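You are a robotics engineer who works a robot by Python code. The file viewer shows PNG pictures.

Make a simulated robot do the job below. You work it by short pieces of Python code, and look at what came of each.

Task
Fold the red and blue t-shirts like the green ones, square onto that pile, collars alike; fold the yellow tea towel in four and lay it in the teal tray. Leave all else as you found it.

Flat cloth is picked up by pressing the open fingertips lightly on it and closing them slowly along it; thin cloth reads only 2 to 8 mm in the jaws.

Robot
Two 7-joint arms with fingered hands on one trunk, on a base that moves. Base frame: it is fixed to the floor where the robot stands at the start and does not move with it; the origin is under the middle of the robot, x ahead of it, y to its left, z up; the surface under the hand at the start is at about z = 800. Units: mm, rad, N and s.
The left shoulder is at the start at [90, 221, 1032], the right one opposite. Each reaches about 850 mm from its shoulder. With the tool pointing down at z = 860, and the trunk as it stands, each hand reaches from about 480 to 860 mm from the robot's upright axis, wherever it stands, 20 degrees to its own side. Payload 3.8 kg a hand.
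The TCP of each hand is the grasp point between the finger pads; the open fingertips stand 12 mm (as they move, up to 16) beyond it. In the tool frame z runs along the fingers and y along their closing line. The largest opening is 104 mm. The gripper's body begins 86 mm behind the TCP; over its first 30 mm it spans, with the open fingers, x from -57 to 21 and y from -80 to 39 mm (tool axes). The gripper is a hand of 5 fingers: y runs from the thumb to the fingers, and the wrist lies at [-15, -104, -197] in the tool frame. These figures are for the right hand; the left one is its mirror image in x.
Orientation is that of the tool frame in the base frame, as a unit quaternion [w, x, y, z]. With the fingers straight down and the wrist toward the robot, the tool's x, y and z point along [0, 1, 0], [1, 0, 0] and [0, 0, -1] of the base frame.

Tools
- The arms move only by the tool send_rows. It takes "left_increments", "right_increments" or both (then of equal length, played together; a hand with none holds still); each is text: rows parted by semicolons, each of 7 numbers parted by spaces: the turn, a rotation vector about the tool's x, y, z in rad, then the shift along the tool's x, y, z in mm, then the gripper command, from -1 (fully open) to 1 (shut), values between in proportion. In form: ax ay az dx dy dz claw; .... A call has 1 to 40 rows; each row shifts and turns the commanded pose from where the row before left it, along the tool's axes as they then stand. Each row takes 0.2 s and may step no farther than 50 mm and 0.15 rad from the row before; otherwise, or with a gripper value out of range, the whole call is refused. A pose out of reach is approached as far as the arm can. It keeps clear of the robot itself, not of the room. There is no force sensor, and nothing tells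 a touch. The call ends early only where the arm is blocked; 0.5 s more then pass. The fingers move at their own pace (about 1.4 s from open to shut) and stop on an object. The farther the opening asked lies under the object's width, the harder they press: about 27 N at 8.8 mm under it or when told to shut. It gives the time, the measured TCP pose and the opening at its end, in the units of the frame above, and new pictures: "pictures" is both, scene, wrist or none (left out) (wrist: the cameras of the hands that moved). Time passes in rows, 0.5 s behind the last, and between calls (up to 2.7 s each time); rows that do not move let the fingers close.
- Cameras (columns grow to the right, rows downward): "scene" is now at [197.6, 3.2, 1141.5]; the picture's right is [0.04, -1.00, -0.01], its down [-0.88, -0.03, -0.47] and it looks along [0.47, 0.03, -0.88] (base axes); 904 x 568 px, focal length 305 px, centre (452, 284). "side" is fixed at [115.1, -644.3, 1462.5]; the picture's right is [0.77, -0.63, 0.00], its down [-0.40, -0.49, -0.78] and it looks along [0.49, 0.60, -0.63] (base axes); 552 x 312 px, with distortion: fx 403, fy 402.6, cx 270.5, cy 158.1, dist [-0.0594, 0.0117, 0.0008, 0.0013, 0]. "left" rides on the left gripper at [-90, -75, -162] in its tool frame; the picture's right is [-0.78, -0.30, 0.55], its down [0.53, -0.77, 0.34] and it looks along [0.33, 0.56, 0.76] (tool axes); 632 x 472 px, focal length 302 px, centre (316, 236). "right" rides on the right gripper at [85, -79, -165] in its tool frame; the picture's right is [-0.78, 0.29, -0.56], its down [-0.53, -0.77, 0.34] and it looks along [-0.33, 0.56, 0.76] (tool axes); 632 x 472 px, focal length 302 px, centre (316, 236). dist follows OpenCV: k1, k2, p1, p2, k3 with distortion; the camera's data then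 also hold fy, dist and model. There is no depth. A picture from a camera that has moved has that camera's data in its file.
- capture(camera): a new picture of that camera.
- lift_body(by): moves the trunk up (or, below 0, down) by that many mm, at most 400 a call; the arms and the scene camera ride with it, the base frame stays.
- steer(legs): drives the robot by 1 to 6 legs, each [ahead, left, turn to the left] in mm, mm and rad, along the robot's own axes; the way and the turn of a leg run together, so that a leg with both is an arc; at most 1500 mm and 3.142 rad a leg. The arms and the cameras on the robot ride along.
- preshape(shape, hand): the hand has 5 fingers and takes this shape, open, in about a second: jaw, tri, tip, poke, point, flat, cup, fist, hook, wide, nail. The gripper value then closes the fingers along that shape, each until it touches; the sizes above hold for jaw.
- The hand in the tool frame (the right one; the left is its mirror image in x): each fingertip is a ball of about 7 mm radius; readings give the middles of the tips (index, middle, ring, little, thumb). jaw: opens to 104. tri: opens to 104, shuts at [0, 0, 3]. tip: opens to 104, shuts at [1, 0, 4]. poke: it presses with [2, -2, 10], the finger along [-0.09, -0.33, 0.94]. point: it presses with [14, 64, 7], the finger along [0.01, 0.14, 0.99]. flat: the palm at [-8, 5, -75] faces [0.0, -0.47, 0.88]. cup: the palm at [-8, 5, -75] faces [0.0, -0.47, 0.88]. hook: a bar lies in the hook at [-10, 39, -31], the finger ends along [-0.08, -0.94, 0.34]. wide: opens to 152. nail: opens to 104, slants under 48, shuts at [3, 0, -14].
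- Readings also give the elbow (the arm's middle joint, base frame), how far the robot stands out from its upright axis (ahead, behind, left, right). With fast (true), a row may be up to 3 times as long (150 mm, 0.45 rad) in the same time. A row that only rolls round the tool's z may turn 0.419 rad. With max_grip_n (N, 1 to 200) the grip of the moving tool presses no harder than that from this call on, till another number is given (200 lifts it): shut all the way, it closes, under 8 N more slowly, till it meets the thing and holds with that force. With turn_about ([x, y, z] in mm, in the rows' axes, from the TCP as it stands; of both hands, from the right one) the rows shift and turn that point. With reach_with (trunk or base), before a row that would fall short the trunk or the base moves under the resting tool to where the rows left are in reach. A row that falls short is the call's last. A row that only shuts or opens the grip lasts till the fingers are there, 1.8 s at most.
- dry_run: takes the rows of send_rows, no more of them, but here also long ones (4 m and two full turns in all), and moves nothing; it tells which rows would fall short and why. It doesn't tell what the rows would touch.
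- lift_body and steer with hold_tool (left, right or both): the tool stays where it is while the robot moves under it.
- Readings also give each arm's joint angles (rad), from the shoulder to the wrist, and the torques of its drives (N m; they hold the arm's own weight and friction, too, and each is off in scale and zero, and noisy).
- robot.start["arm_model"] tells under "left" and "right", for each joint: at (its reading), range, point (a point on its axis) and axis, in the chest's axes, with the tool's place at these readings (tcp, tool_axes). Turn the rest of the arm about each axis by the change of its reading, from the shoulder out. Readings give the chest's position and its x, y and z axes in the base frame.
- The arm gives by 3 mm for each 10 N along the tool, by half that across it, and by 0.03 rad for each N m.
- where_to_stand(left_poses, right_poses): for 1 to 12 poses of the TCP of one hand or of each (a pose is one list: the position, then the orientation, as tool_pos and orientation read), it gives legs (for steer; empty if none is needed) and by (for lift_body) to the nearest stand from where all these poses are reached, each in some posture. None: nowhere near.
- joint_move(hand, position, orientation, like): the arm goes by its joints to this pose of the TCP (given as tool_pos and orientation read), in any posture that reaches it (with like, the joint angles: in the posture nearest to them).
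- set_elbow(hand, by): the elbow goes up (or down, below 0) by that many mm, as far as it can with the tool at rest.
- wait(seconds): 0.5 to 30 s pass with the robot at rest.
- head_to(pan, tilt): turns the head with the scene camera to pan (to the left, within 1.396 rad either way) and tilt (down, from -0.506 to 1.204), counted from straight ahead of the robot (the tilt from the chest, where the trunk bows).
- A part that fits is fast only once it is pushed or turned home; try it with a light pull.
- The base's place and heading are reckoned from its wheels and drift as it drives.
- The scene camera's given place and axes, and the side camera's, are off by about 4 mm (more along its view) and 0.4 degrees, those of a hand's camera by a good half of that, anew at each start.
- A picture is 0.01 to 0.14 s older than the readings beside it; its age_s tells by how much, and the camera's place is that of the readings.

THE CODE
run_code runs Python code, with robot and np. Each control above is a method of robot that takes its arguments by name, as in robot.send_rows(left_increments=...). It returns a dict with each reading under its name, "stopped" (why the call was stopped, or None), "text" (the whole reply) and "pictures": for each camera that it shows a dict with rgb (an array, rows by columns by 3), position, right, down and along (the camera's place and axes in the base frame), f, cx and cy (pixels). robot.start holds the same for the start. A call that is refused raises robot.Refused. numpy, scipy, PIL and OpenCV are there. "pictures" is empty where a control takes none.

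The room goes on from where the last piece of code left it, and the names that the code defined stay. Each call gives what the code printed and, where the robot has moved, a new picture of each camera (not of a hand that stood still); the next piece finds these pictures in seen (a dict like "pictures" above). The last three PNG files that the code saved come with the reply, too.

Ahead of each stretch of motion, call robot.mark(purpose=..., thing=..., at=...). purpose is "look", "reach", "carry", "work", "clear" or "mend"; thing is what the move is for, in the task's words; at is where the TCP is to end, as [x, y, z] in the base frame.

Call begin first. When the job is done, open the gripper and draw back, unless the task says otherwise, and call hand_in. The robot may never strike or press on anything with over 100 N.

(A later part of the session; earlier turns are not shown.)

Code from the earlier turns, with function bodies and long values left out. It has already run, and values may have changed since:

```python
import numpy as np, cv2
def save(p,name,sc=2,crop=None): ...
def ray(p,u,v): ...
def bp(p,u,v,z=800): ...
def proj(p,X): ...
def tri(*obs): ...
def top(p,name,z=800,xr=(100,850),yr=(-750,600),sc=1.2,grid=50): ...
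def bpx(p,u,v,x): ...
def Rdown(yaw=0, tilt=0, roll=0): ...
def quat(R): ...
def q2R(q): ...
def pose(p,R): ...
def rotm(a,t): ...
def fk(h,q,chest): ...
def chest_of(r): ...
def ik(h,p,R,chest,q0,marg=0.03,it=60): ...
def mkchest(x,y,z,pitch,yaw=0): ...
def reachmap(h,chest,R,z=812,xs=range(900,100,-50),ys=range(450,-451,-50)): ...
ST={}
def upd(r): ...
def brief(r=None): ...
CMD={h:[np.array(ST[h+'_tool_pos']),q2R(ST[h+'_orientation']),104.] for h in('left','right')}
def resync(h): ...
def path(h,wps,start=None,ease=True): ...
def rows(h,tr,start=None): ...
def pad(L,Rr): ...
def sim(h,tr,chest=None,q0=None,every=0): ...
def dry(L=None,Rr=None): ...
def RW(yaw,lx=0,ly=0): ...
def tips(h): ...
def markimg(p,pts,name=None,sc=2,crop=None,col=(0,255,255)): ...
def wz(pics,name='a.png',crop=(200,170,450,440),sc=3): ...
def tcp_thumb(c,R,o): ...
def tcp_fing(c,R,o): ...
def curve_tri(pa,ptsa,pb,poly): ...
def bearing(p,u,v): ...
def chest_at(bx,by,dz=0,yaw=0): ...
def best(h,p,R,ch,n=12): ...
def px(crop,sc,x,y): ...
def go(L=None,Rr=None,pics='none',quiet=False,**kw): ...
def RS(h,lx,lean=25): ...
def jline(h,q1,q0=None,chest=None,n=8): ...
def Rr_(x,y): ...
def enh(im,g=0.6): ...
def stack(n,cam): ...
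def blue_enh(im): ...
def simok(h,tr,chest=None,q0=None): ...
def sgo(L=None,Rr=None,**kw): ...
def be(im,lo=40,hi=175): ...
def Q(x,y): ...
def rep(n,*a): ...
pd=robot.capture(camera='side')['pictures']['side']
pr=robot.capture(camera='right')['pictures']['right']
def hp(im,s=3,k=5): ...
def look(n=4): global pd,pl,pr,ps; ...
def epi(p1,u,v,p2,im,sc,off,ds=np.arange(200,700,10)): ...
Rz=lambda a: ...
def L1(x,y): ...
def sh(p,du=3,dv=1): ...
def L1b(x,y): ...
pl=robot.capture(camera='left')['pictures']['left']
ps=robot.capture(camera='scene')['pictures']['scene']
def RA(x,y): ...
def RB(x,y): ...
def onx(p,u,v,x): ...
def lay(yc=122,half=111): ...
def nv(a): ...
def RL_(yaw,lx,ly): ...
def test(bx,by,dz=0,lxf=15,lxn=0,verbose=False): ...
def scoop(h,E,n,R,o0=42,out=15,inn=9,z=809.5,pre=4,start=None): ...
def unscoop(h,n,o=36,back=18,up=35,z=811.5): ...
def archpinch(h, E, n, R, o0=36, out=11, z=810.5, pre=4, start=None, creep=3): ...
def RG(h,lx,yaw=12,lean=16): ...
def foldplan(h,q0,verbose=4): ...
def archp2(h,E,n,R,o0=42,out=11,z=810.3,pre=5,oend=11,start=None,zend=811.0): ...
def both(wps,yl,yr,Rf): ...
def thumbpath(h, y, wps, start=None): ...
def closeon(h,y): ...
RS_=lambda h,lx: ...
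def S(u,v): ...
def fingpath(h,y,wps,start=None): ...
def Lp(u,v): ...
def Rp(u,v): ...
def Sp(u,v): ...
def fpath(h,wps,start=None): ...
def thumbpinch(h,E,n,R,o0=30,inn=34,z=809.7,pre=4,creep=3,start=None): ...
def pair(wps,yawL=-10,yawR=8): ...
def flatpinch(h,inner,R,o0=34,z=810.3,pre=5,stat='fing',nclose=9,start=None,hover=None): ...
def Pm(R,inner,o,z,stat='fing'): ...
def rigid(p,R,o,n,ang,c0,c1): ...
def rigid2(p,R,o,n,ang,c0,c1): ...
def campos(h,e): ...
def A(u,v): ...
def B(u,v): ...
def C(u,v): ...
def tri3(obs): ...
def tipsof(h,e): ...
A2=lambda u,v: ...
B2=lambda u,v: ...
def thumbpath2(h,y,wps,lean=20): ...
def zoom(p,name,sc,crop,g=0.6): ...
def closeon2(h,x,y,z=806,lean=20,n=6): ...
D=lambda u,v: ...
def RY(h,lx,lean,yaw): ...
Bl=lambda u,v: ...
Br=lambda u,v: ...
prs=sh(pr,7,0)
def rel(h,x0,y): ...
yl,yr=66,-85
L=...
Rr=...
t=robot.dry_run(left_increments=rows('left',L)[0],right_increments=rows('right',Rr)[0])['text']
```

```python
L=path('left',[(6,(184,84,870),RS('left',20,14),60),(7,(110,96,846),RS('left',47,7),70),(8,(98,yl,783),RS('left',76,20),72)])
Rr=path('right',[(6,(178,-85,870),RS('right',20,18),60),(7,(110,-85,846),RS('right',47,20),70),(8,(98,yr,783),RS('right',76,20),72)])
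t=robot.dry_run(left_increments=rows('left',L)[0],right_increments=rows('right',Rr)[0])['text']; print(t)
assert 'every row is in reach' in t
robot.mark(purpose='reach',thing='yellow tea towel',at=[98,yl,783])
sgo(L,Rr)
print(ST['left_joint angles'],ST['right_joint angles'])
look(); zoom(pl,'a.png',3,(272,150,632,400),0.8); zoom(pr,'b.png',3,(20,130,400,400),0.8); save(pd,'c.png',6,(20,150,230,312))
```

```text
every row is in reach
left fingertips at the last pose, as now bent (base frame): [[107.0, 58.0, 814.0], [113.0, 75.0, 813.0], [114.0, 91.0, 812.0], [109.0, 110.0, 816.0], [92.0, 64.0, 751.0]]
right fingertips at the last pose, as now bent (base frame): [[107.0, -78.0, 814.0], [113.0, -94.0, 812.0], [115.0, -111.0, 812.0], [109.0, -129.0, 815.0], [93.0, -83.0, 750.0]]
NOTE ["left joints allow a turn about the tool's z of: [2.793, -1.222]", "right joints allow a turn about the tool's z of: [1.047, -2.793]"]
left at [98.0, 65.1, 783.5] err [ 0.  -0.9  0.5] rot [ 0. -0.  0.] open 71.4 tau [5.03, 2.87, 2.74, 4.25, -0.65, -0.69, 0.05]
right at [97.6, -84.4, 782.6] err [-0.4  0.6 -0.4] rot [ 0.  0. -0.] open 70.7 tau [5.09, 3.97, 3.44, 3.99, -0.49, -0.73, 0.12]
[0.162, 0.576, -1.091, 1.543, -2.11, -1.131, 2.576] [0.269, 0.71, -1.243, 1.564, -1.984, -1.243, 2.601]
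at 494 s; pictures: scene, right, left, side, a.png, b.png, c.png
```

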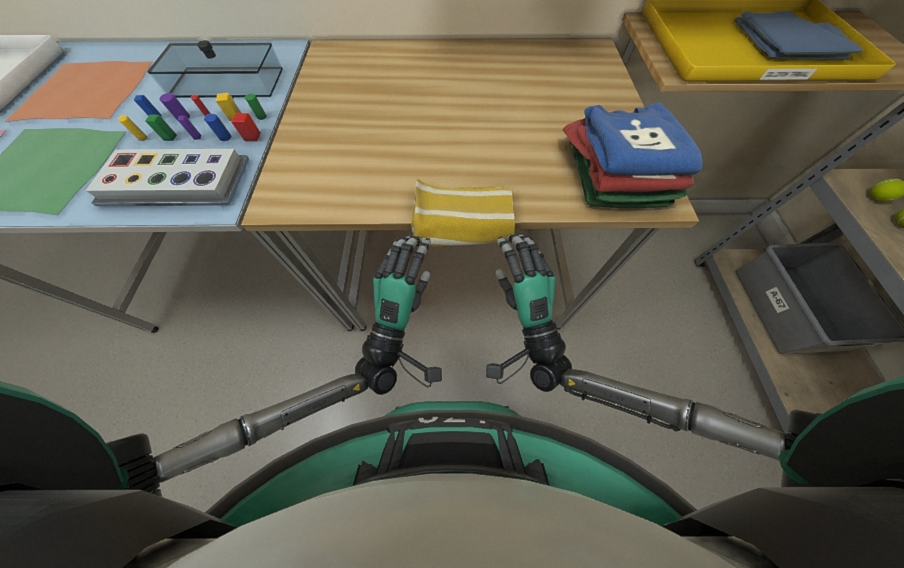

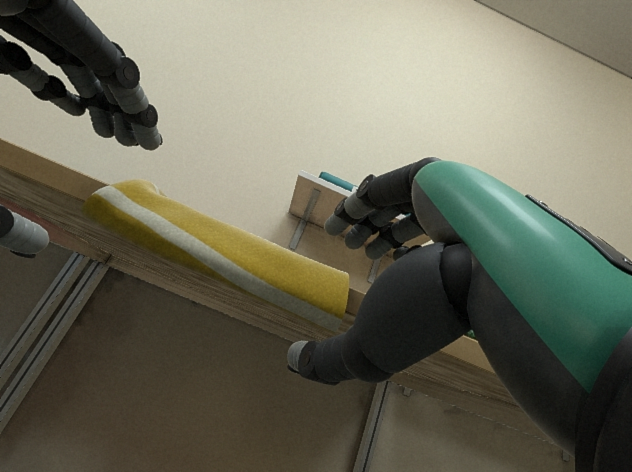

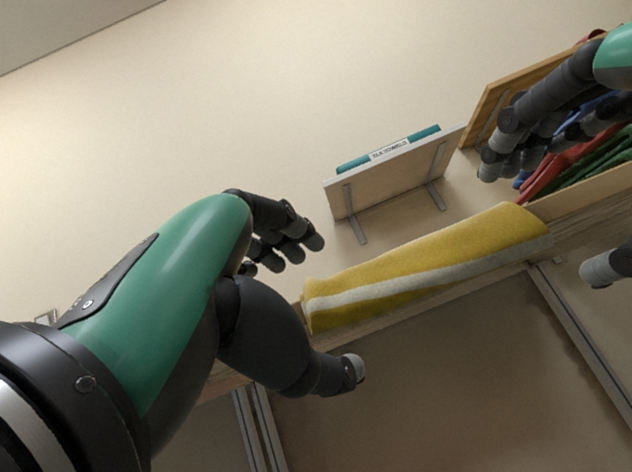

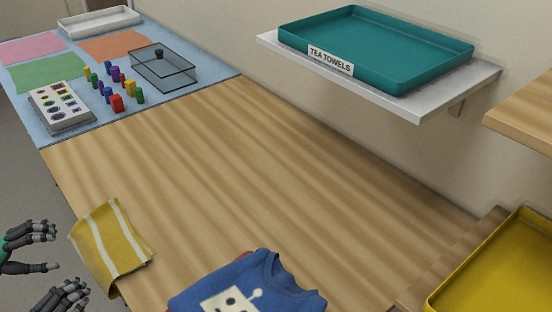

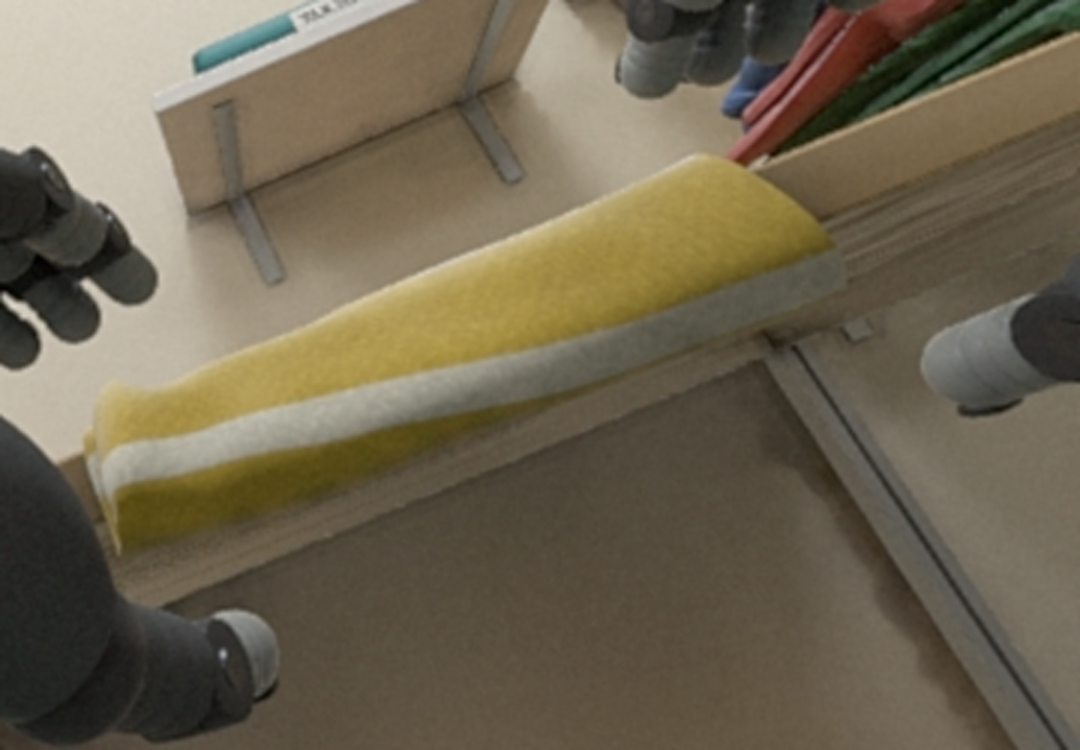

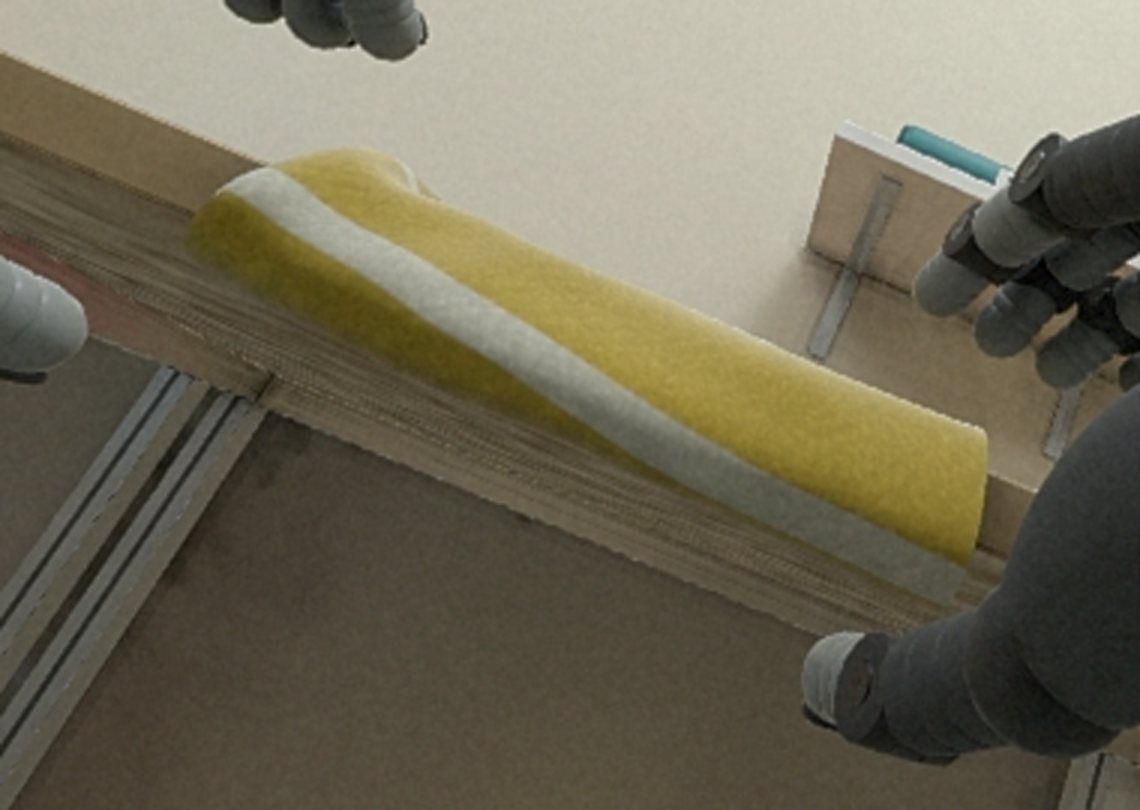

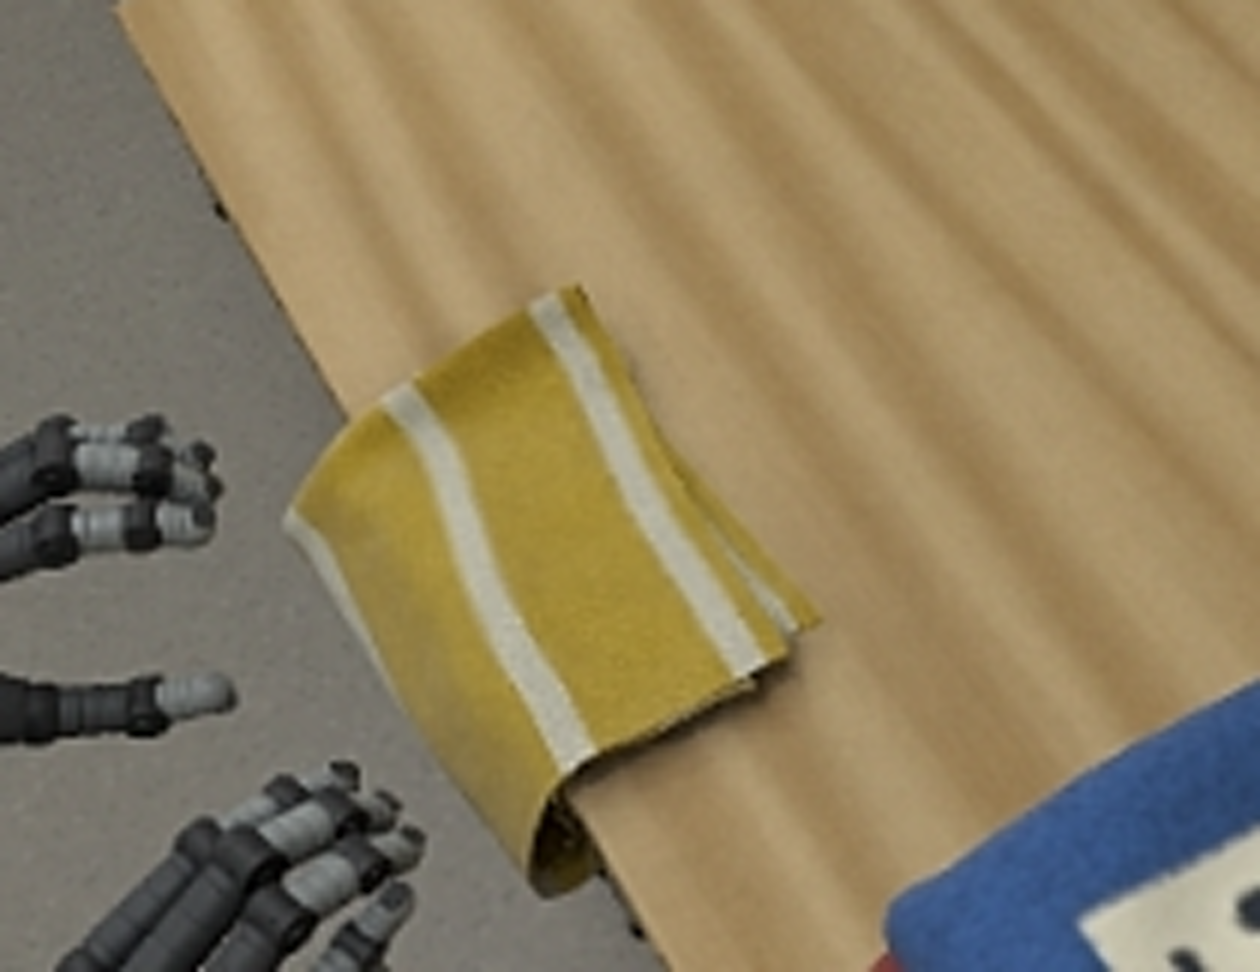

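```python
print('low L',onx(pl,272+122/3,150+555/3,140).round(),'low R',onx(sh(pr,7,0),20+940/3,130+603/3,155).round())
wL=[(5,152,752,76,72),(3,152,770,76,62),(3,148,787,77,52),(3,146,799,77,44)]
wR=[(5,158,748,76,76),(3,156,767,76,65),(3,149,786,77,53),(3,146,799,77,44)]
L=thumbpath2('left',65,wL); Rr=thumbpath2('right',-84,wR)
for e in Rr[::2]: print(tipsof('right',e)[[0,2,4]].round().tolist())
robot.mark(purpose='reach',thing='yellow tea towel',at=L[-1][0].round().tolist())
sgo(L,Rr)
print(tips('left').round(),tips('right').round())
look(); zoom(pl,'a.png',3,(272,150,632,400),0.8); zoom(pr,'b.png',3,(20,130,400,400),0.8); save(pd,'c.png',6,(20,150,230,312))
```

```text
low L [140.  90. 769.] low R [ 155. -111.  761.]
[[132.0, -78.0, 825.0], [140.0, -111.0, 825.0], [111.0, -84.0, 741.0]]
[[166.0, -78.0, 830.0], [173.0, -111.0, 829.0], [145.0, -84.0, 743.0]]
[[179.0, -78.0, 836.0], [187.0, -111.0, 835.0], [158.0, -84.0, 748.0]]
[[176.0, -78.0, 841.0], [184.0, -111.0, 840.0], [157.0, -84.0, 760.0]]
[[171.0, -78.0, 847.0], [179.0, -111.0, 846.0], [154.0, -84.0, 774.0]]
[[163.0, -78.0, 852.0], [171.0, -111.0, 851.0], [149.0, -84.0, 786.0]]
[[160.0, -78.0, 855.0], [168.0, -111.0, 855.0], [147.0, -84.0, 795.0]]
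NOTE ["left joints allow a turn about the tool's z of: [4.712, -2.443]", "right joints allow a turn about the tool's z of: [3.316, -4.538]"]
left at [149.5, 65.2, 828.6] err [-0.7 -0.7  0.3] rot [0. 0. 0.] open 44.8 tau [7.31, 2.68, 3.55, 4.48, -0.59, -0.69, 0.03]
right at [149.6, -84.3, 827.9] err [-0.6  0.6 -0.4] rot [ 0.  0. -0.] open 41.8 tau [6.64, 3.45, 4.08, 3.71, -0.64, -0.87, 0.2]
[[158.  59. 856.]
 [162.  75. 855.]
 [165.  92. 854.]
 [159. 110. 859.]
 [145.  65. 800.]] [[ 158.  -77.  855.]
 [ 163.  -93.  855.]
 [ 165. -110.  854.]
 [ 159. -128.  857.]
 [ 146.  -83.  799.]]
at 497 s; pictures: scene, right, left, side, a.png, b.png, c.png
```

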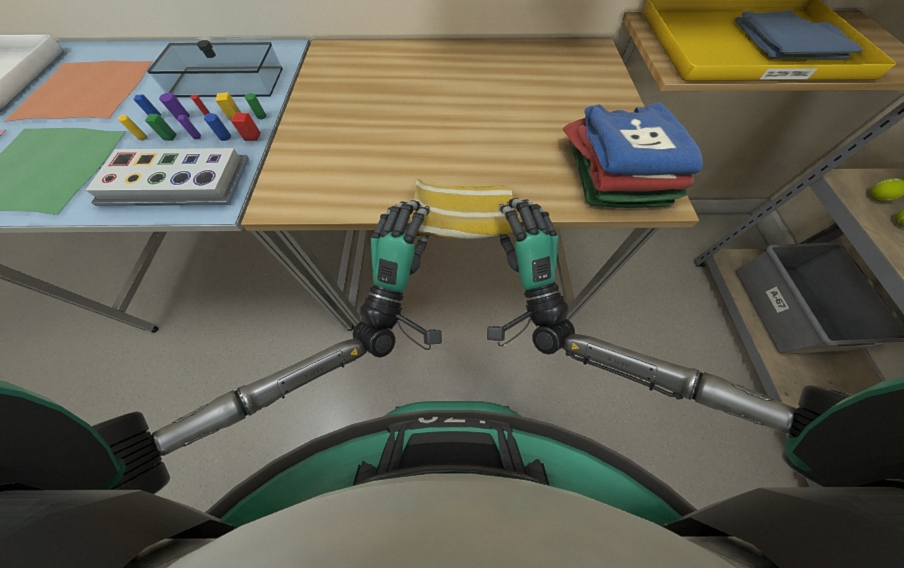

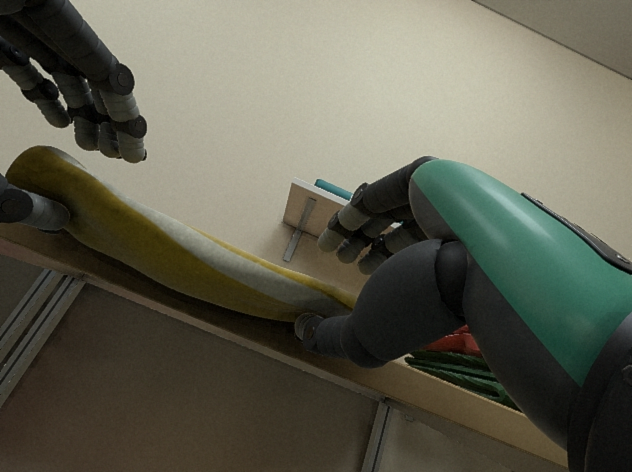

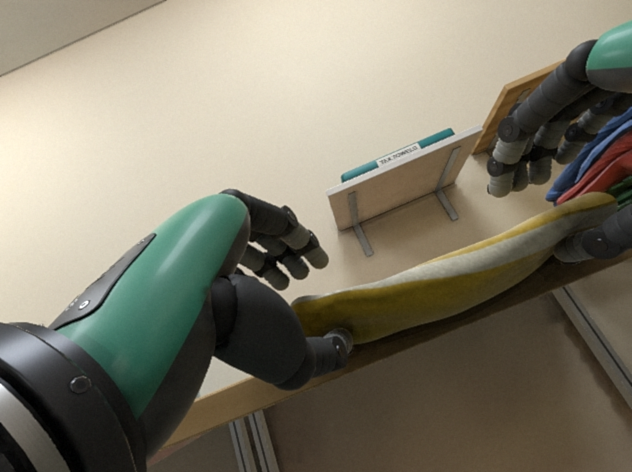

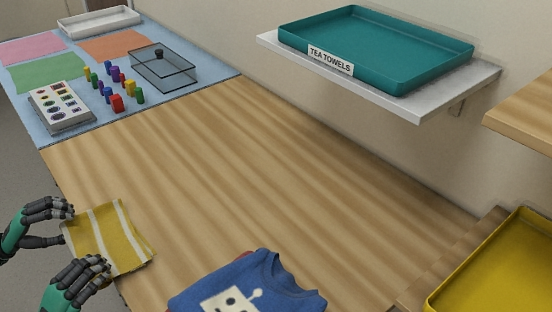

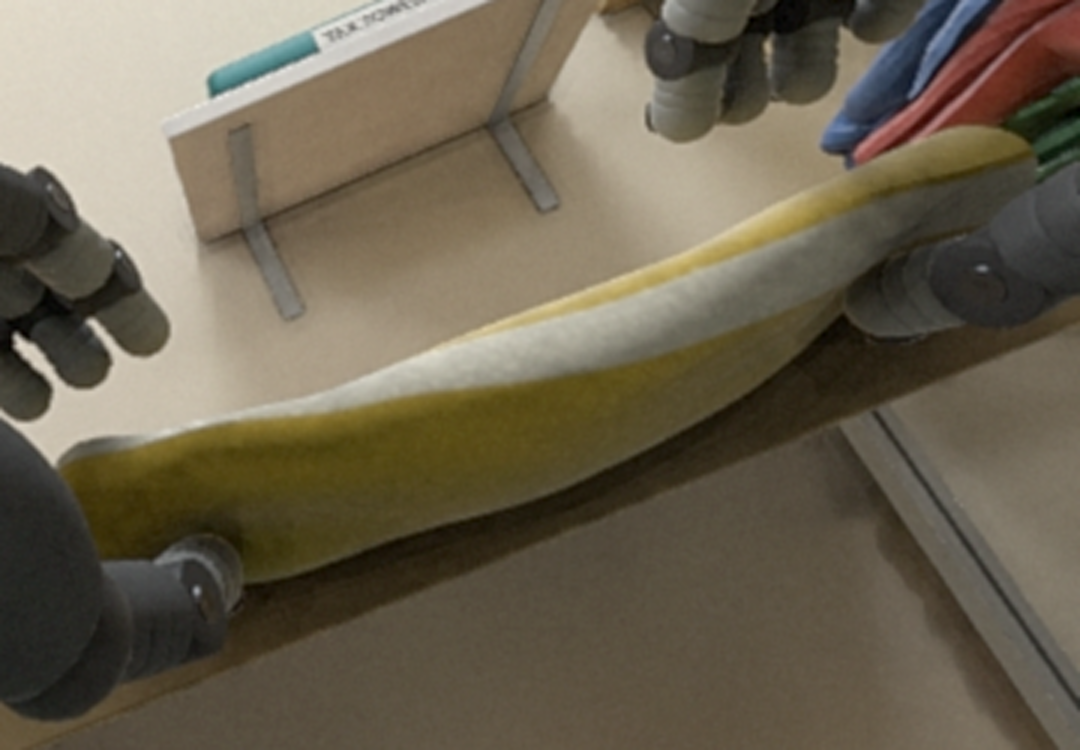

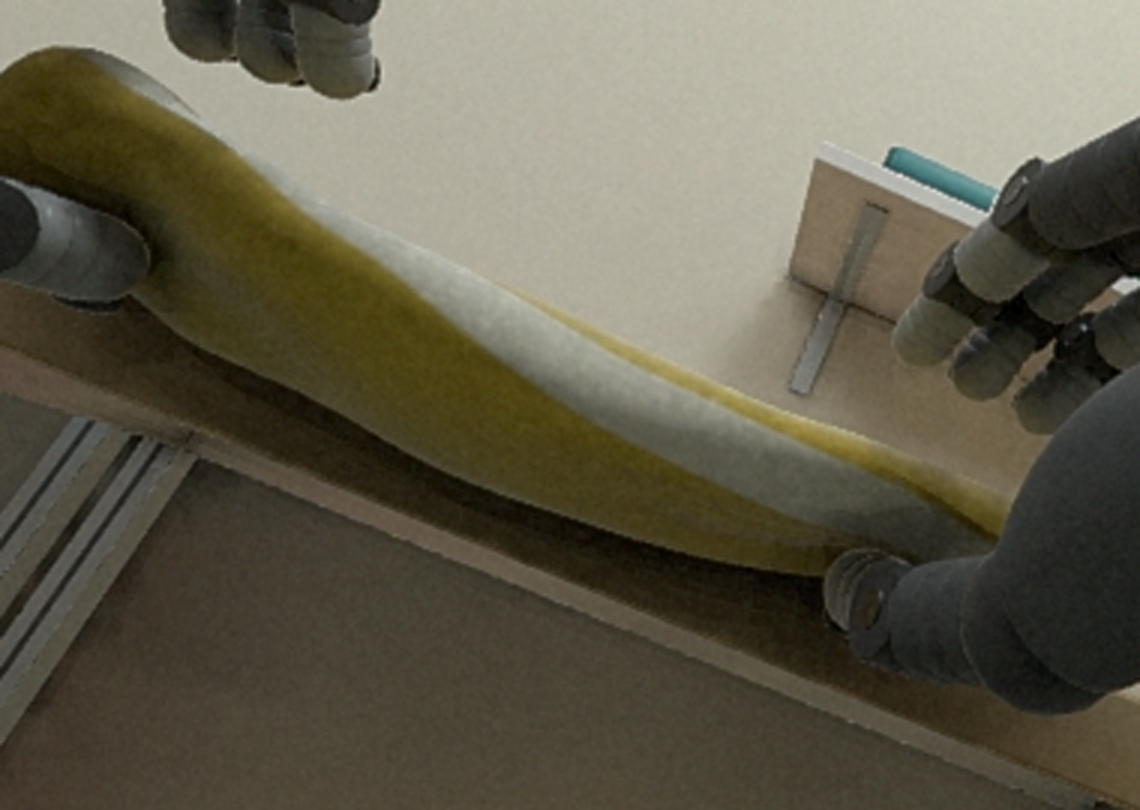

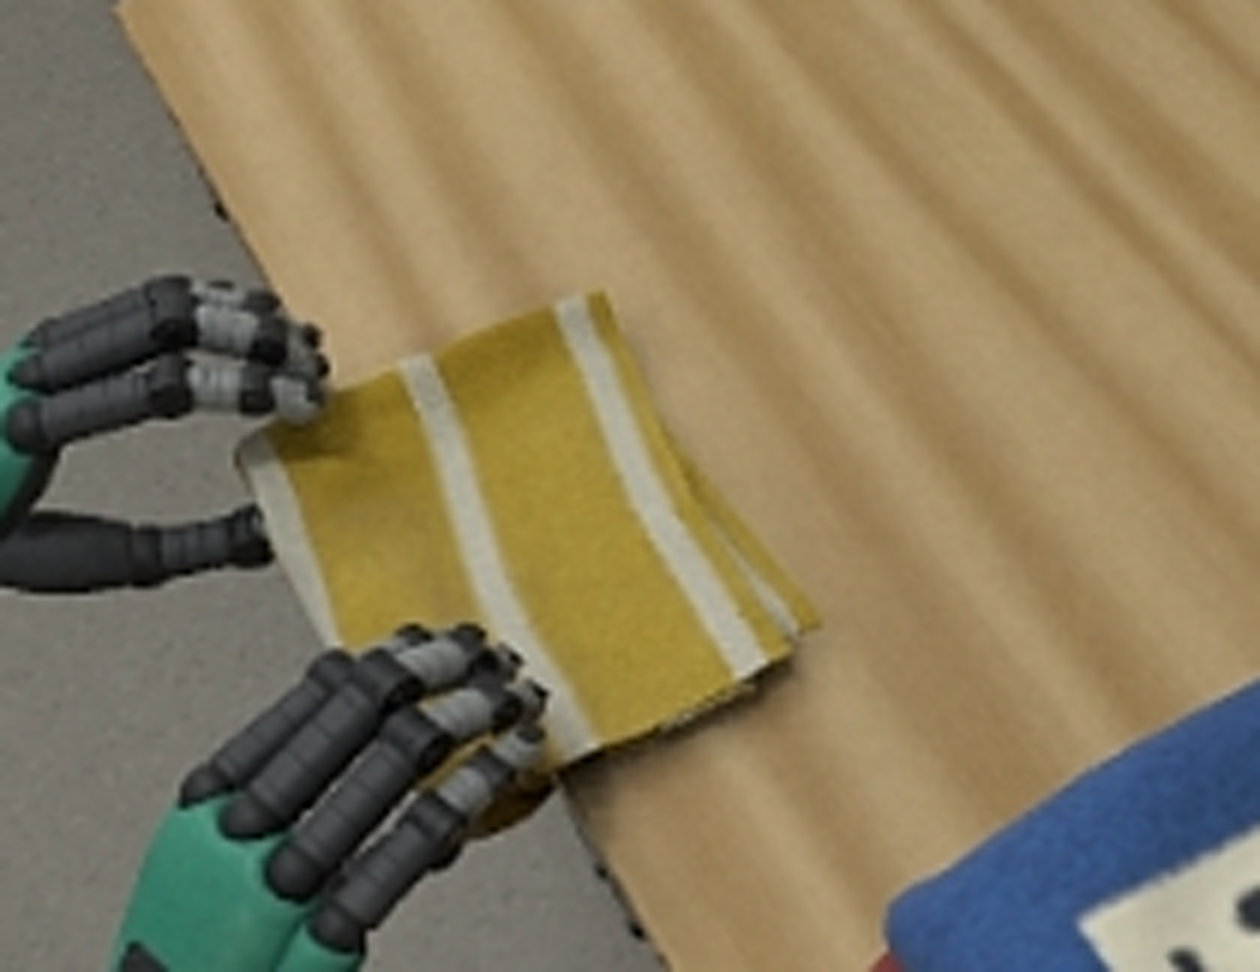

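```python
L=closeon2('left',142,66,805,n=7); Rr=closeon2('right',143,-85,805,n=7)
robot.mark(purpose='reach',thing='yellow tea towel',at=L[-1][0].round().tolist())
sgo(L,Rr,max_grip_n=16)
print(tips('left').round(),tips('right').round())
look(); zoom(pl,'a.png',3,(272,150,632,400),0.8); zoom(pr,'b.png',3,(0,110,400,400),0.8); save(pd,'c.png',6,(20,150,230,312))
```

```text
NOTE ["left joints allow a turn about the tool's z of: [4.712, -2.618]", "right joints allow a turn about the tool's z of: [3.316, -3.142]"]
left at [142.1, 66.4, 816.5] err [-0.  -0.5 -0.3] rot [0. 0. 0.] open 0.0 tau [6.69, 2.9, 3.7, 4.38, -0.47, -0.64, -0.03]
right at [142.9, -85.3, 816.4] err [-0.2  0.6 -0.4] rot [ 0.  0. -0.] open 3.7 tau [6.9, 3.12, 3.89, 3.7, -0.63, -0.87, 0.21]
[[146.  59. 822.]
 [151.  76. 820.]
 [151.  92. 815.]
 [146. 111. 817.]
 [143.  65. 805.]] [[ 146.  -77.  826.]
 [ 153.  -94.  825.]
 [ 154. -111.  818.]
 [ 148. -129.  821.]
 [ 143.  -83.  808.]]
at 500 s; pictures: scene, right, left, side, a.png, b.png, c.png
```

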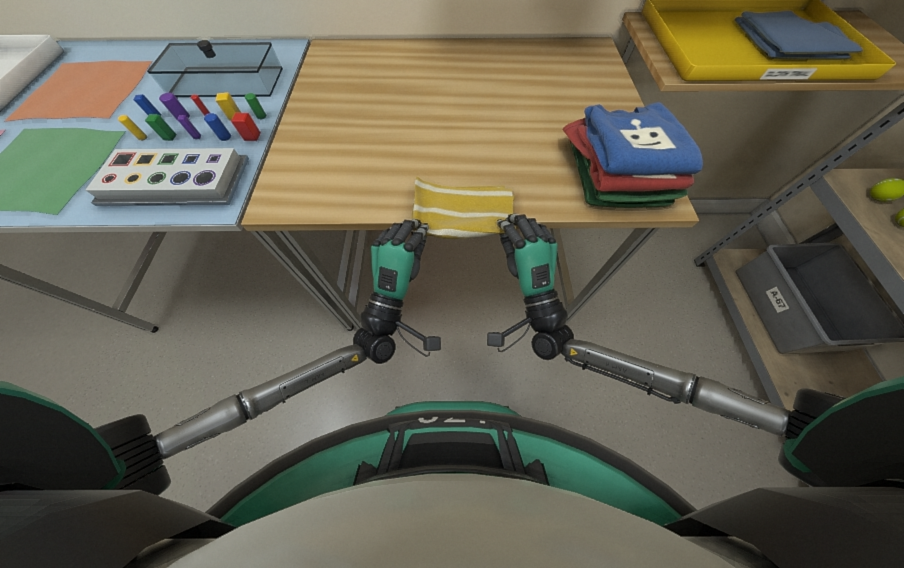

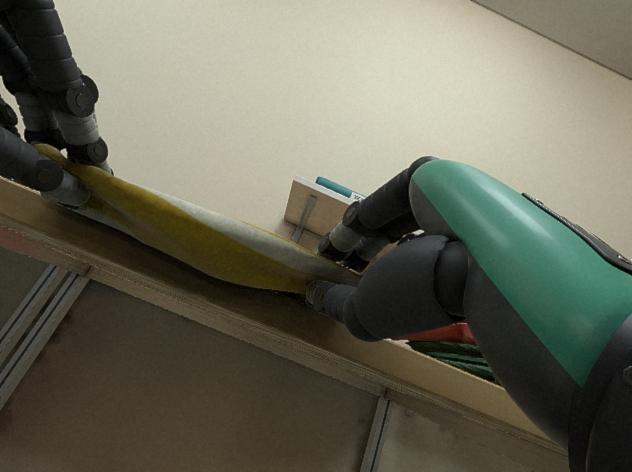

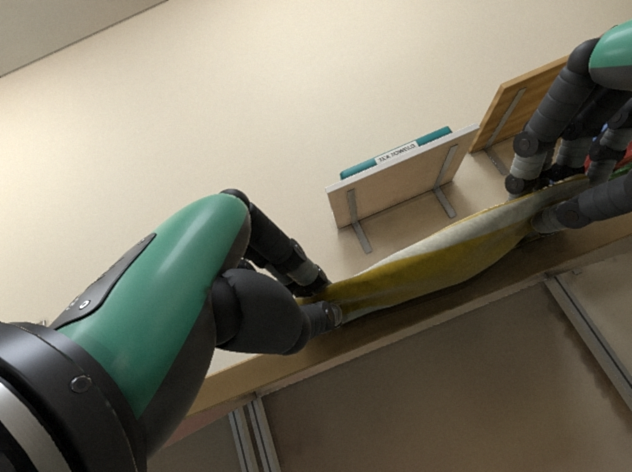

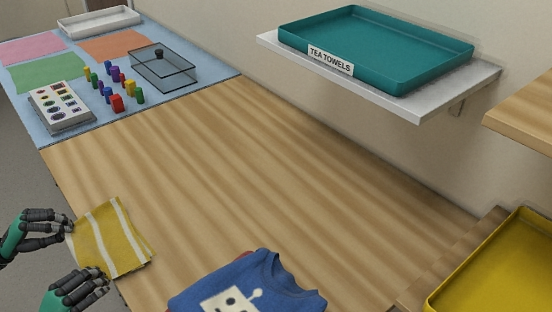

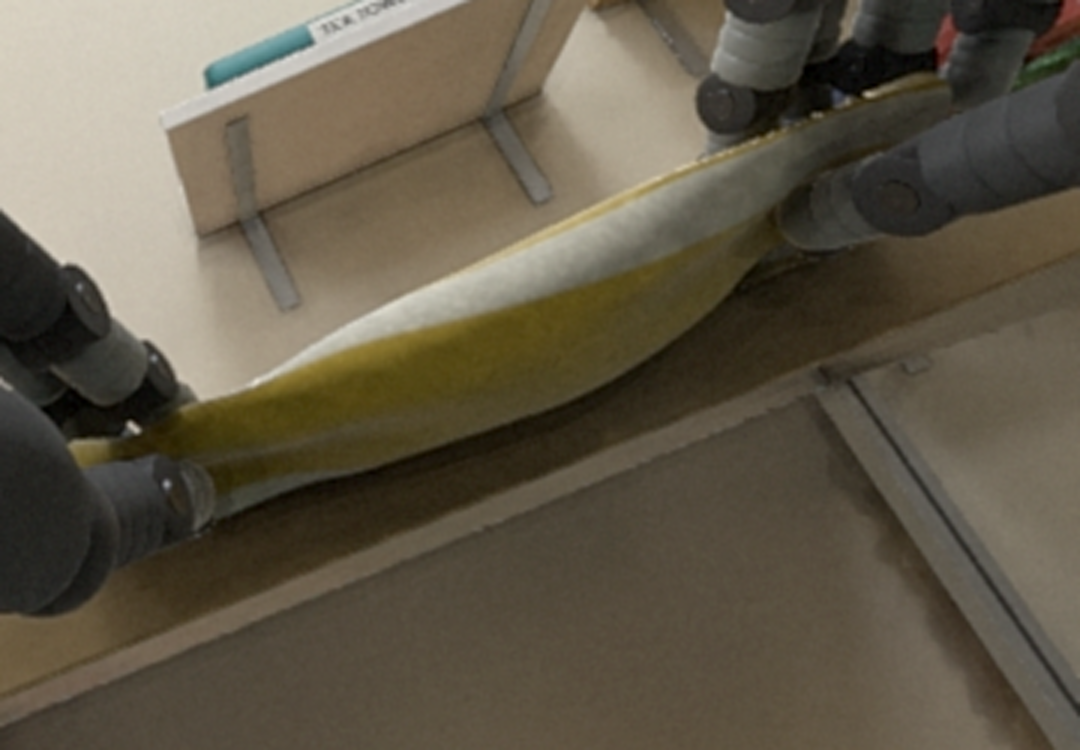

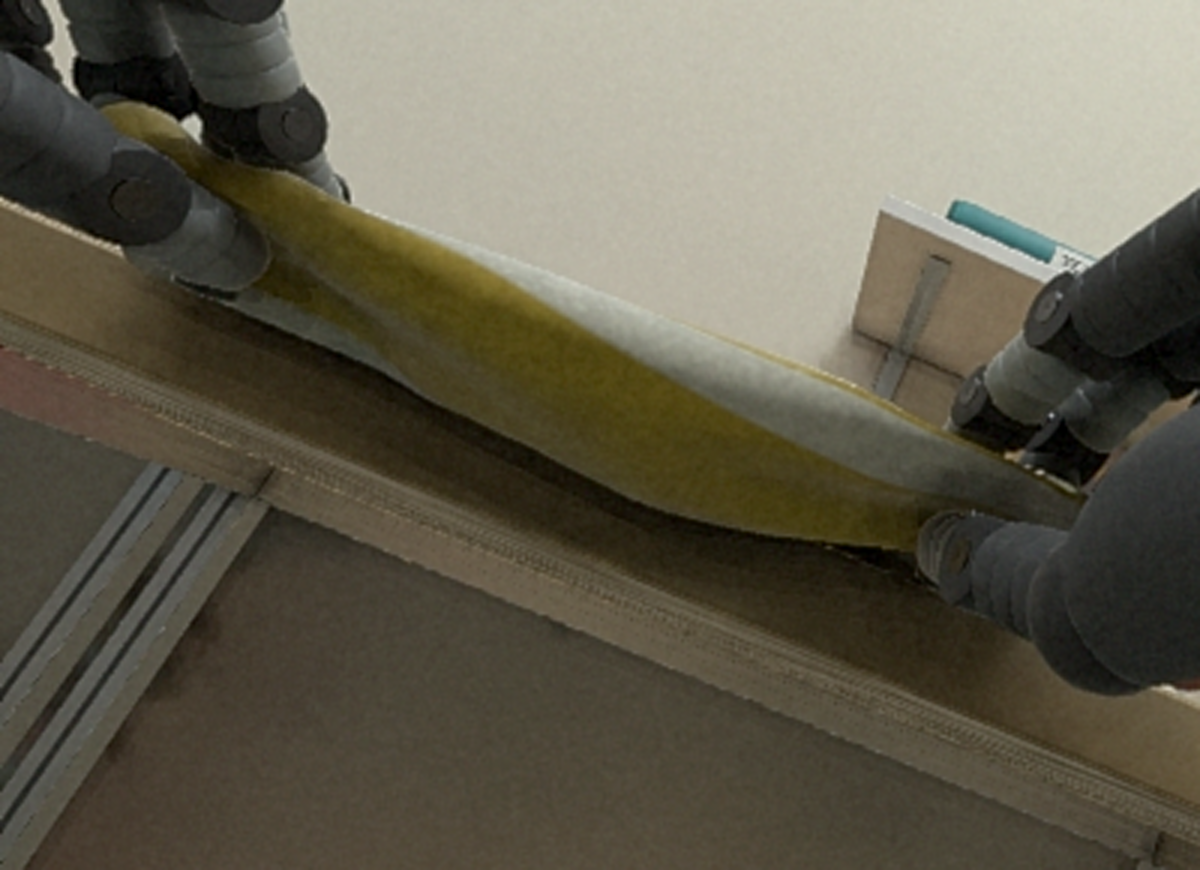

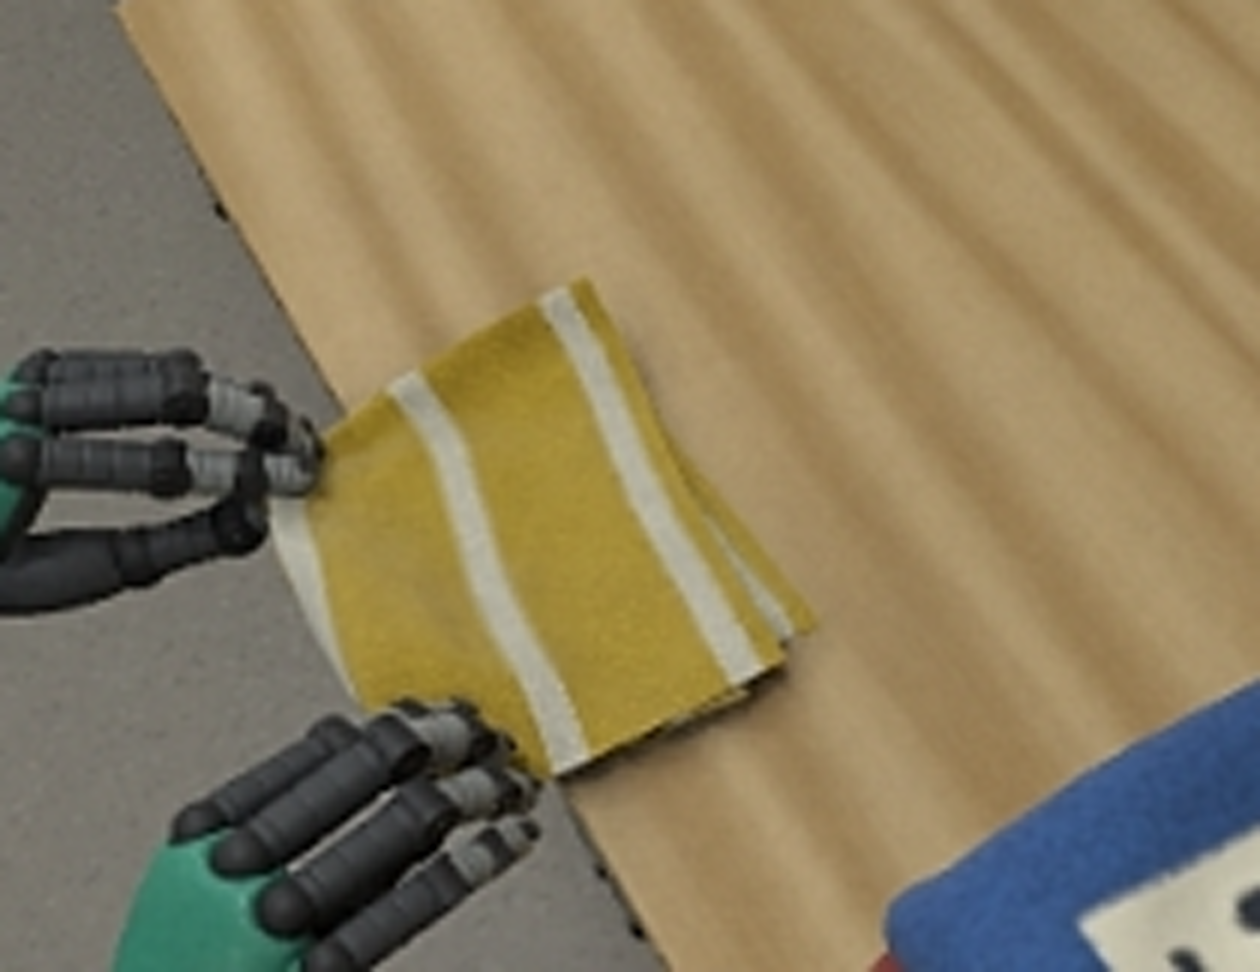

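```python
L=path('left',[(8,(160,67,880),RS('left',50,17),0),(13,(215,70,1100),RS('left',28,17),0)])
Rr=path('right',[(8,(160,-86,880),RS('right',50,17),0),(13,(215,-84,1100),RS('right',28,17),0)])
print('camgap',min(round(np.linalg.norm(campos('left',a)-campos('right',b))) for a,b in zip(L,Rr)))
ql=sim('left',L,every=3); qr=sim('right',Rr,every=5)
t=robot.dry_run(left_increments=rows('left',L)[0],right_increments=rows('right',Rr)[0])['text']; print(t)
for dz in (150,200):
  print('--- dz',dz)
  for h,q,s in(('left',ql,1),('right',qr,-1)):
    e=(L if h=='left' else Rr)[-1]
    for d in np.linspace(0,dz,6): q,er,pts=ik(h,e[0]+[0,0,d],e[1],chest_at(-329,10,d),q)
    st=[e[0]+[314,-205,dz],e[1],0]; y=-202+s*77
    t=path(h,[(5,(580,y,1305),RS(h,28,17),0),(9,(790,y,1290),RS(h,30,17),0),(3,(785,y,1255),RS(h,30,17),0),(6,(735,y,1205),RS(h,32,17),0),(6,(680,y,1168),RS(h,30,17),0)],start=st)
    sim(h,t,chest_at(-15,-195,dz),q,every=4)
```

```text
camgap 81
0 [144.  67. 822.] [ 0.21  0.6  -1.    1.66 -2.   -0.96  2.51] elb [-249.  375.  915.] wr [-59. 147. 773.]
3 [150.  67. 842.] [ 0.12  0.63 -0.87  1.87 -1.71 -0.74  2.24] elb [-267.  384.  918.] wr [-60. 144. 830.]
6 [157.  67. 870.] [ 0.08  0.61 -0.74  2.06 -1.19 -0.62  1.75] elb [-275.  382.  916.] wr [-53. 140. 896.]
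9 [166.  67. 903.] [ 0.19  0.65 -0.75  2.18 -0.73 -0.73  1.43] elb [-247.  393.  926.] wr [-39. 139. 954.]
12 [177.  68. 946.] [ 0.36  0.69 -0.75  2.26 -0.38 -0.89  1.25] elb [-210.  401.  941.] wr [ -23.  140. 1014.]
15 [190.  68. 997.] [ 0.55  0.67 -0.72  2.3  -0.06 -1.08  1.11] elb [-166.  398.  959.] wr [  -4.  140. 1083.]
18 [ 204.   69. 1056.] [ 0.77  0.61 -0.66  2.26  0.22 -1.28  1.01] elb [-117.  384.  983.] wr [  19.  141. 1159.]
left sim bad [] min elbow z 915 q end [ 0.93  0.55 -0.62  2.19  0.37 -1.41  0.95]
0 [145. -86. 822.] [ 0.33  0.76 -1.17  1.68 -1.86 -1.08  2.54] elb [-226. -392.  945.] wr [ -58. -167.  773.]
5 [155. -86. 860.] [ 0.29  0.88 -1.02  2.04 -1.31 -0.82  2.12] elb [-235. -420.  968.] wr [ -56. -161.  873.]
10 [169. -86. 916.] [ 0.44  0.96 -0.95  2.25 -0.63 -0.84  1.68] elb [-210. -436.  995.] wr [ -35. -158.  973.]
15 [190. -85. 997.] [ 0.74  0.98 -0.89  2.33 -0.   -1.    1.38] elb [-164. -440. 1030.] wr [  -4. -157. 1083.]
20 [ 215.  -84. 1100.] [ 1.11  0.86 -0.8   2.22  0.55 -1.24  1.14] elb [-103. -419. 1071.] wr [  36. -156. 1214.]
right sim bad [] min elbow z 945 q end [ 1.11  0.86 -0.8   2.22  0.55 -1.24  1.14]
every row is in reach
left fingertips at the last pose, as now bent (base frame): [[222.0, 66.0, 1099.0], [223.0, 78.0, 1096.0], [219.0, 95.0, 1093.0], [216.0, 114.0, 1100.0], [208.0, 69.0, 1092.0]]
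right fingertips at the last pose, as now bent (base frame): [[224.0, -77.0, 1103.0], [225.0, -95.0, 1099.0], [223.0, -110.0, 1095.0], [220.0, -128.0, 1102.0], [208.0, -82.0, 1095.0]]
--- dz 150
0 [ 536. -132. 1266.] [ 0.91  0.54 -0.63  2.07  0.42 -1.37  0.92] elb [ 221.  160. 1176.] wr [ 357.  -60. 1379.]
4 [ 580. -125. 1305.] [ 1.05  0.47 -0.61  1.87  0.49 -1.34  0.83] elb [ 246.  144. 1204.] wr [ 401.  -53. 1419.]
8 [ 684. -125. 1302.] [ 1.2   0.33 -0.65  1.39  0.5  -1.09  0.67] elb [ 274.  102. 1235.] wr [ 504.  -53. 1413.]
12 [ 784. -125. 1293.] [ 1.46  0.07 -0.66  0.63  0.62 -0.73  0.38] elb [ 297.   30. 1307.] wr [ 602.  -53. 1401.]
16 [ 785. -125. 1255.] [ 1.38  0.09 -0.67  0.68  0.59 -0.69  0.4 ] elb [ 295.   35. 1283.] wr [ 602.  -53. 1362.]
20 [ 755. -125. 1220.] [ 1.18  0.21 -0.69  1.02  0.47 -0.73  0.57] elb [ 279.   69. 1228.] wr [ 570.  -53. 1323.]
24 [ 717. -125. 1191.] [ 1.03  0.3  -0.68  1.27  0.38 -0.8   0.67] elb [ 257.   94. 1189.] wr [ 532.  -53. 1294.]
28 [ 680. -125. 1168.] [ 0.91  0.37 -0.68  1.46  0.33 -0.86  0.74] elb [ 236.  113. 1164.] wr [ 497.  -53. 1275.]
left sim bad [] min elbow z 1164 q end [ 0.91  0.37 -0.68  1.46  0.33 -0.86  0.74]
0 [ 536. -286. 1266.] [ 1.09  0.81 -0.84  2.1   0.58 -1.21  1.11] elb [ 205. -612. 1236.] wr [ 357. -358. 1379.]
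4 [ 580. -279. 1305.] [ 1.22  0.68 -0.85  1.88  0.64 -1.21  1.  ] elb [ 236. -583. 1254.] wr [ 401. -351. 1419.]
8 [ 684. -279. 1302.] [ 1.33  0.48 -0.89  1.4   0.66 -0.99  0.81] elb [ 269. -532. 1270.] wr [ 504. -351. 1413.]
12 [ 784. -279. 1293.] [ 1.51  0.17 -0.9   0.65  0.82 -0.69  0.44] elb [ 297. -441. 1317.] wr [ 602. -351. 1401.]
16 [ 785. -279. 1255.] [ 1.44  0.19 -0.92  0.7   0.78 -0.64  0.48] elb [ 295. -447. 1295.] wr [ 602. -351. 1362.]
20 [ 755. -279. 1220.] [ 1.28  0.33 -0.94  1.03  0.61 -0.67  0.7 ] elb [ 279. -490. 1251.] wr [ 569. -351. 1323.]
24 [ 717. -279. 1191.] [ 1.15  0.44 -0.93  1.28  0.48 -0.72  0.84] elb [ 259. -520. 1221.] wr [ 532. -351. 1295.]
28 [ 680. -279. 1168.] [ 1.05  0.53 -0.92  1.47  0.42 -0.79  0.93] elb [ 240. -542. 1201.] wr [ 497. -351. 1275.]
right sim bad [] min elbow z 1201 q end [ 1.05  0.53 -0.92  1.47  0.42 -0.79  0.93]
--- dz 200
0 [ 536. -132. 1302.] [ 0.86  0.55 -0.64  2.07  0.4  -1.33  0.93] elb [ 211.  163. 1221.] wr [ 357.  -60. 1415.]
4 [ 580. -125. 1305.] [ 0.92  0.51 -0.65  1.89  0.43 -1.24  0.86] elb [ 224.  153. 1232.] wr [ 401.  -53. 1419.]
8 [ 684. -125. 1302.] [ 1.09  0.35 -0.69  1.41  0.46 -1.    0.7 ] elb [ 260.  109. 1263.] wr [ 504.  -53. 1413.]
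12 [ 784. -125. 1293.] [ 1.36  0.09 -0.7   0.64  0.62 -0.65  0.4 ] elb [ 291.   33. 1334.] wr [ 602.  -53. 1401.]
16 [ 785. -125. 1255.] [ 1.3   0.09 -0.71  0.64  0.6  -0.58  0.41] elb [ 288.   33. 1315.] wr [ 602.  -53. 1362.]
20 [ 755. -125. 1220.] [ 1.11  0.21 -0.72  0.96  0.44 -0.63  0.59] elb [ 269.   67. 1262.] wr [ 570.  -53. 1323.]
24 [ 717. -125. 1191.] [ 0.95  0.29 -0.71  1.21  0.33 -0.69  0.7 ] elb [ 245.   91. 1224.] wr [ 532.  -53. 1294.]
28 [ 680. -125. 1168.] [ 0.82  0.35 -0.7   1.4   0.27 -0.75  0.76] elb [ 221.  109. 1198.] wr [ 497.  -53. 1275.]
left sim bad [] min elbow z 1198 q end [ 0.82  0.35 -0.7   1.4   0.27 -0.75  0.76]
0 [ 536. -286. 1302.] [ 1.05  0.82 -0.86  2.09  0.55 -1.18  1.12] elb [ 197. -613. 1282.] wr [ 357. -358. 1415.]
4 [ 580. -279. 1305.] [ 1.11  0.72 -0.89  1.9   0.56 -1.12  1.05] elb [ 219. -590. 1284.] wr [ 401. -351. 1419.]
8 [ 684. -279. 1302.] [ 1.23  0.51 -0.93  1.42  0.6  -0.91  0.85] elb [ 257. -537. 1299.] wr [ 504. -351. 1413.]
12 [ 784. -279. 1293.] [ 1.42  0.18 -0.95  0.66  0.81 -0.6   0.47] elb [ 291. -444. 1345.] wr [ 602. -351. 1401.]
16 [ 785. -279. 1255.] [ 1.36  0.18 -0.96  0.66  0.78 -0.54  0.49] elb [ 289. -445. 1327.] wr [ 602. -351. 1362.]
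20 [ 755. -279. 1220.] [ 1.2   0.32 -0.97  0.98  0.56 -0.57  0.74] elb [ 271. -485. 1285.] wr [ 569. -351. 1323.]
24 [ 717. -279. 1191.] [ 1.06  0.42 -0.95  1.23  0.41 -0.63  0.88] elb [ 249. -515. 1253.] wr [ 532. -351. 1295.]
28 [ 680. -279. 1168.] [ 0.95  0.5  -0.93  1.41  0.34 -0.69  0.96] elb [ 228. -536. 1232.] wr [ 497. -351. 1276.]
right sim bad [] min elbow z 1232 q end [ 0.95  0.5  -0.93  1.41  0.34 -0.69  0.96]
at 500 s; pictures: scene, side
```

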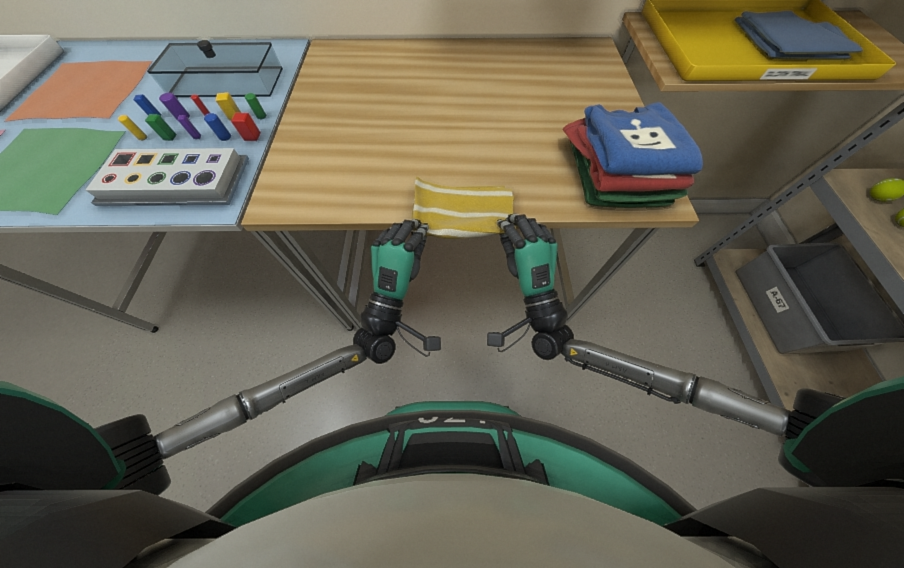

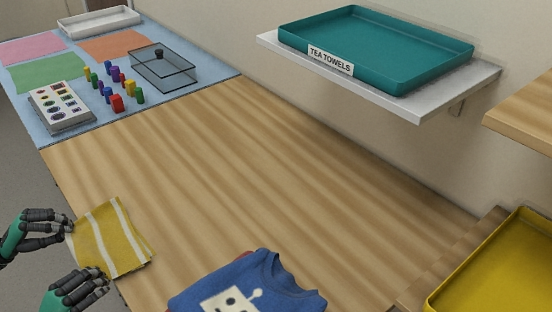

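```python
robot.mark(purpose='carry',thing='yellow tea towel',at=[215,70,1100])
sgo(L,Rr)
print(tips('left').round(),tips('right').round())
look(); save(ps,'a.png',3,(290,0,620,260)); zoom(pl,'b.png',2.5,(230,100,632,440),0.8); zoom(pr,'c.png',2.5,(0,100,420,440),0.8)
```

```text
NOTE ["left joints allow a turn about the tool's z of: [4.014, -0.873]", "right joints allow a turn about the tool's z of: [1.92, -3.84]"]
left at [215.9, 69.2, 1099.7] err [ 0.9 -0.8 -0.3] rot [-0.    0.    0.01] open 0.0 tau [12.78, 2.42, 5.85, 1.69, -1.02, 0.67, 0.03]
right at [214.4, -83.3, 1099.4] err [-0.6  0.7 -0.6] rot [-0. -0. -0.] open 3.0 tau [10.55, 3.93, 6.82, 1.0, -1.12, 0.31, 0.15]
[[ 223.   67. 1098.]
 [ 224.   79. 1095.]
 [ 219.   95. 1093.]
 [ 217.  114. 1099.]
 [ 208.   69. 1091.]] [[ 223.  -76. 1101.]
 [ 226.  -93. 1097.]
 [ 222. -110. 1093.]
 [ 219. -127. 1101.]
 [ 209.  -82. 1094.]]
at 505 s; pictures: scene, right, left, side, a.png, b.png, c.png
```

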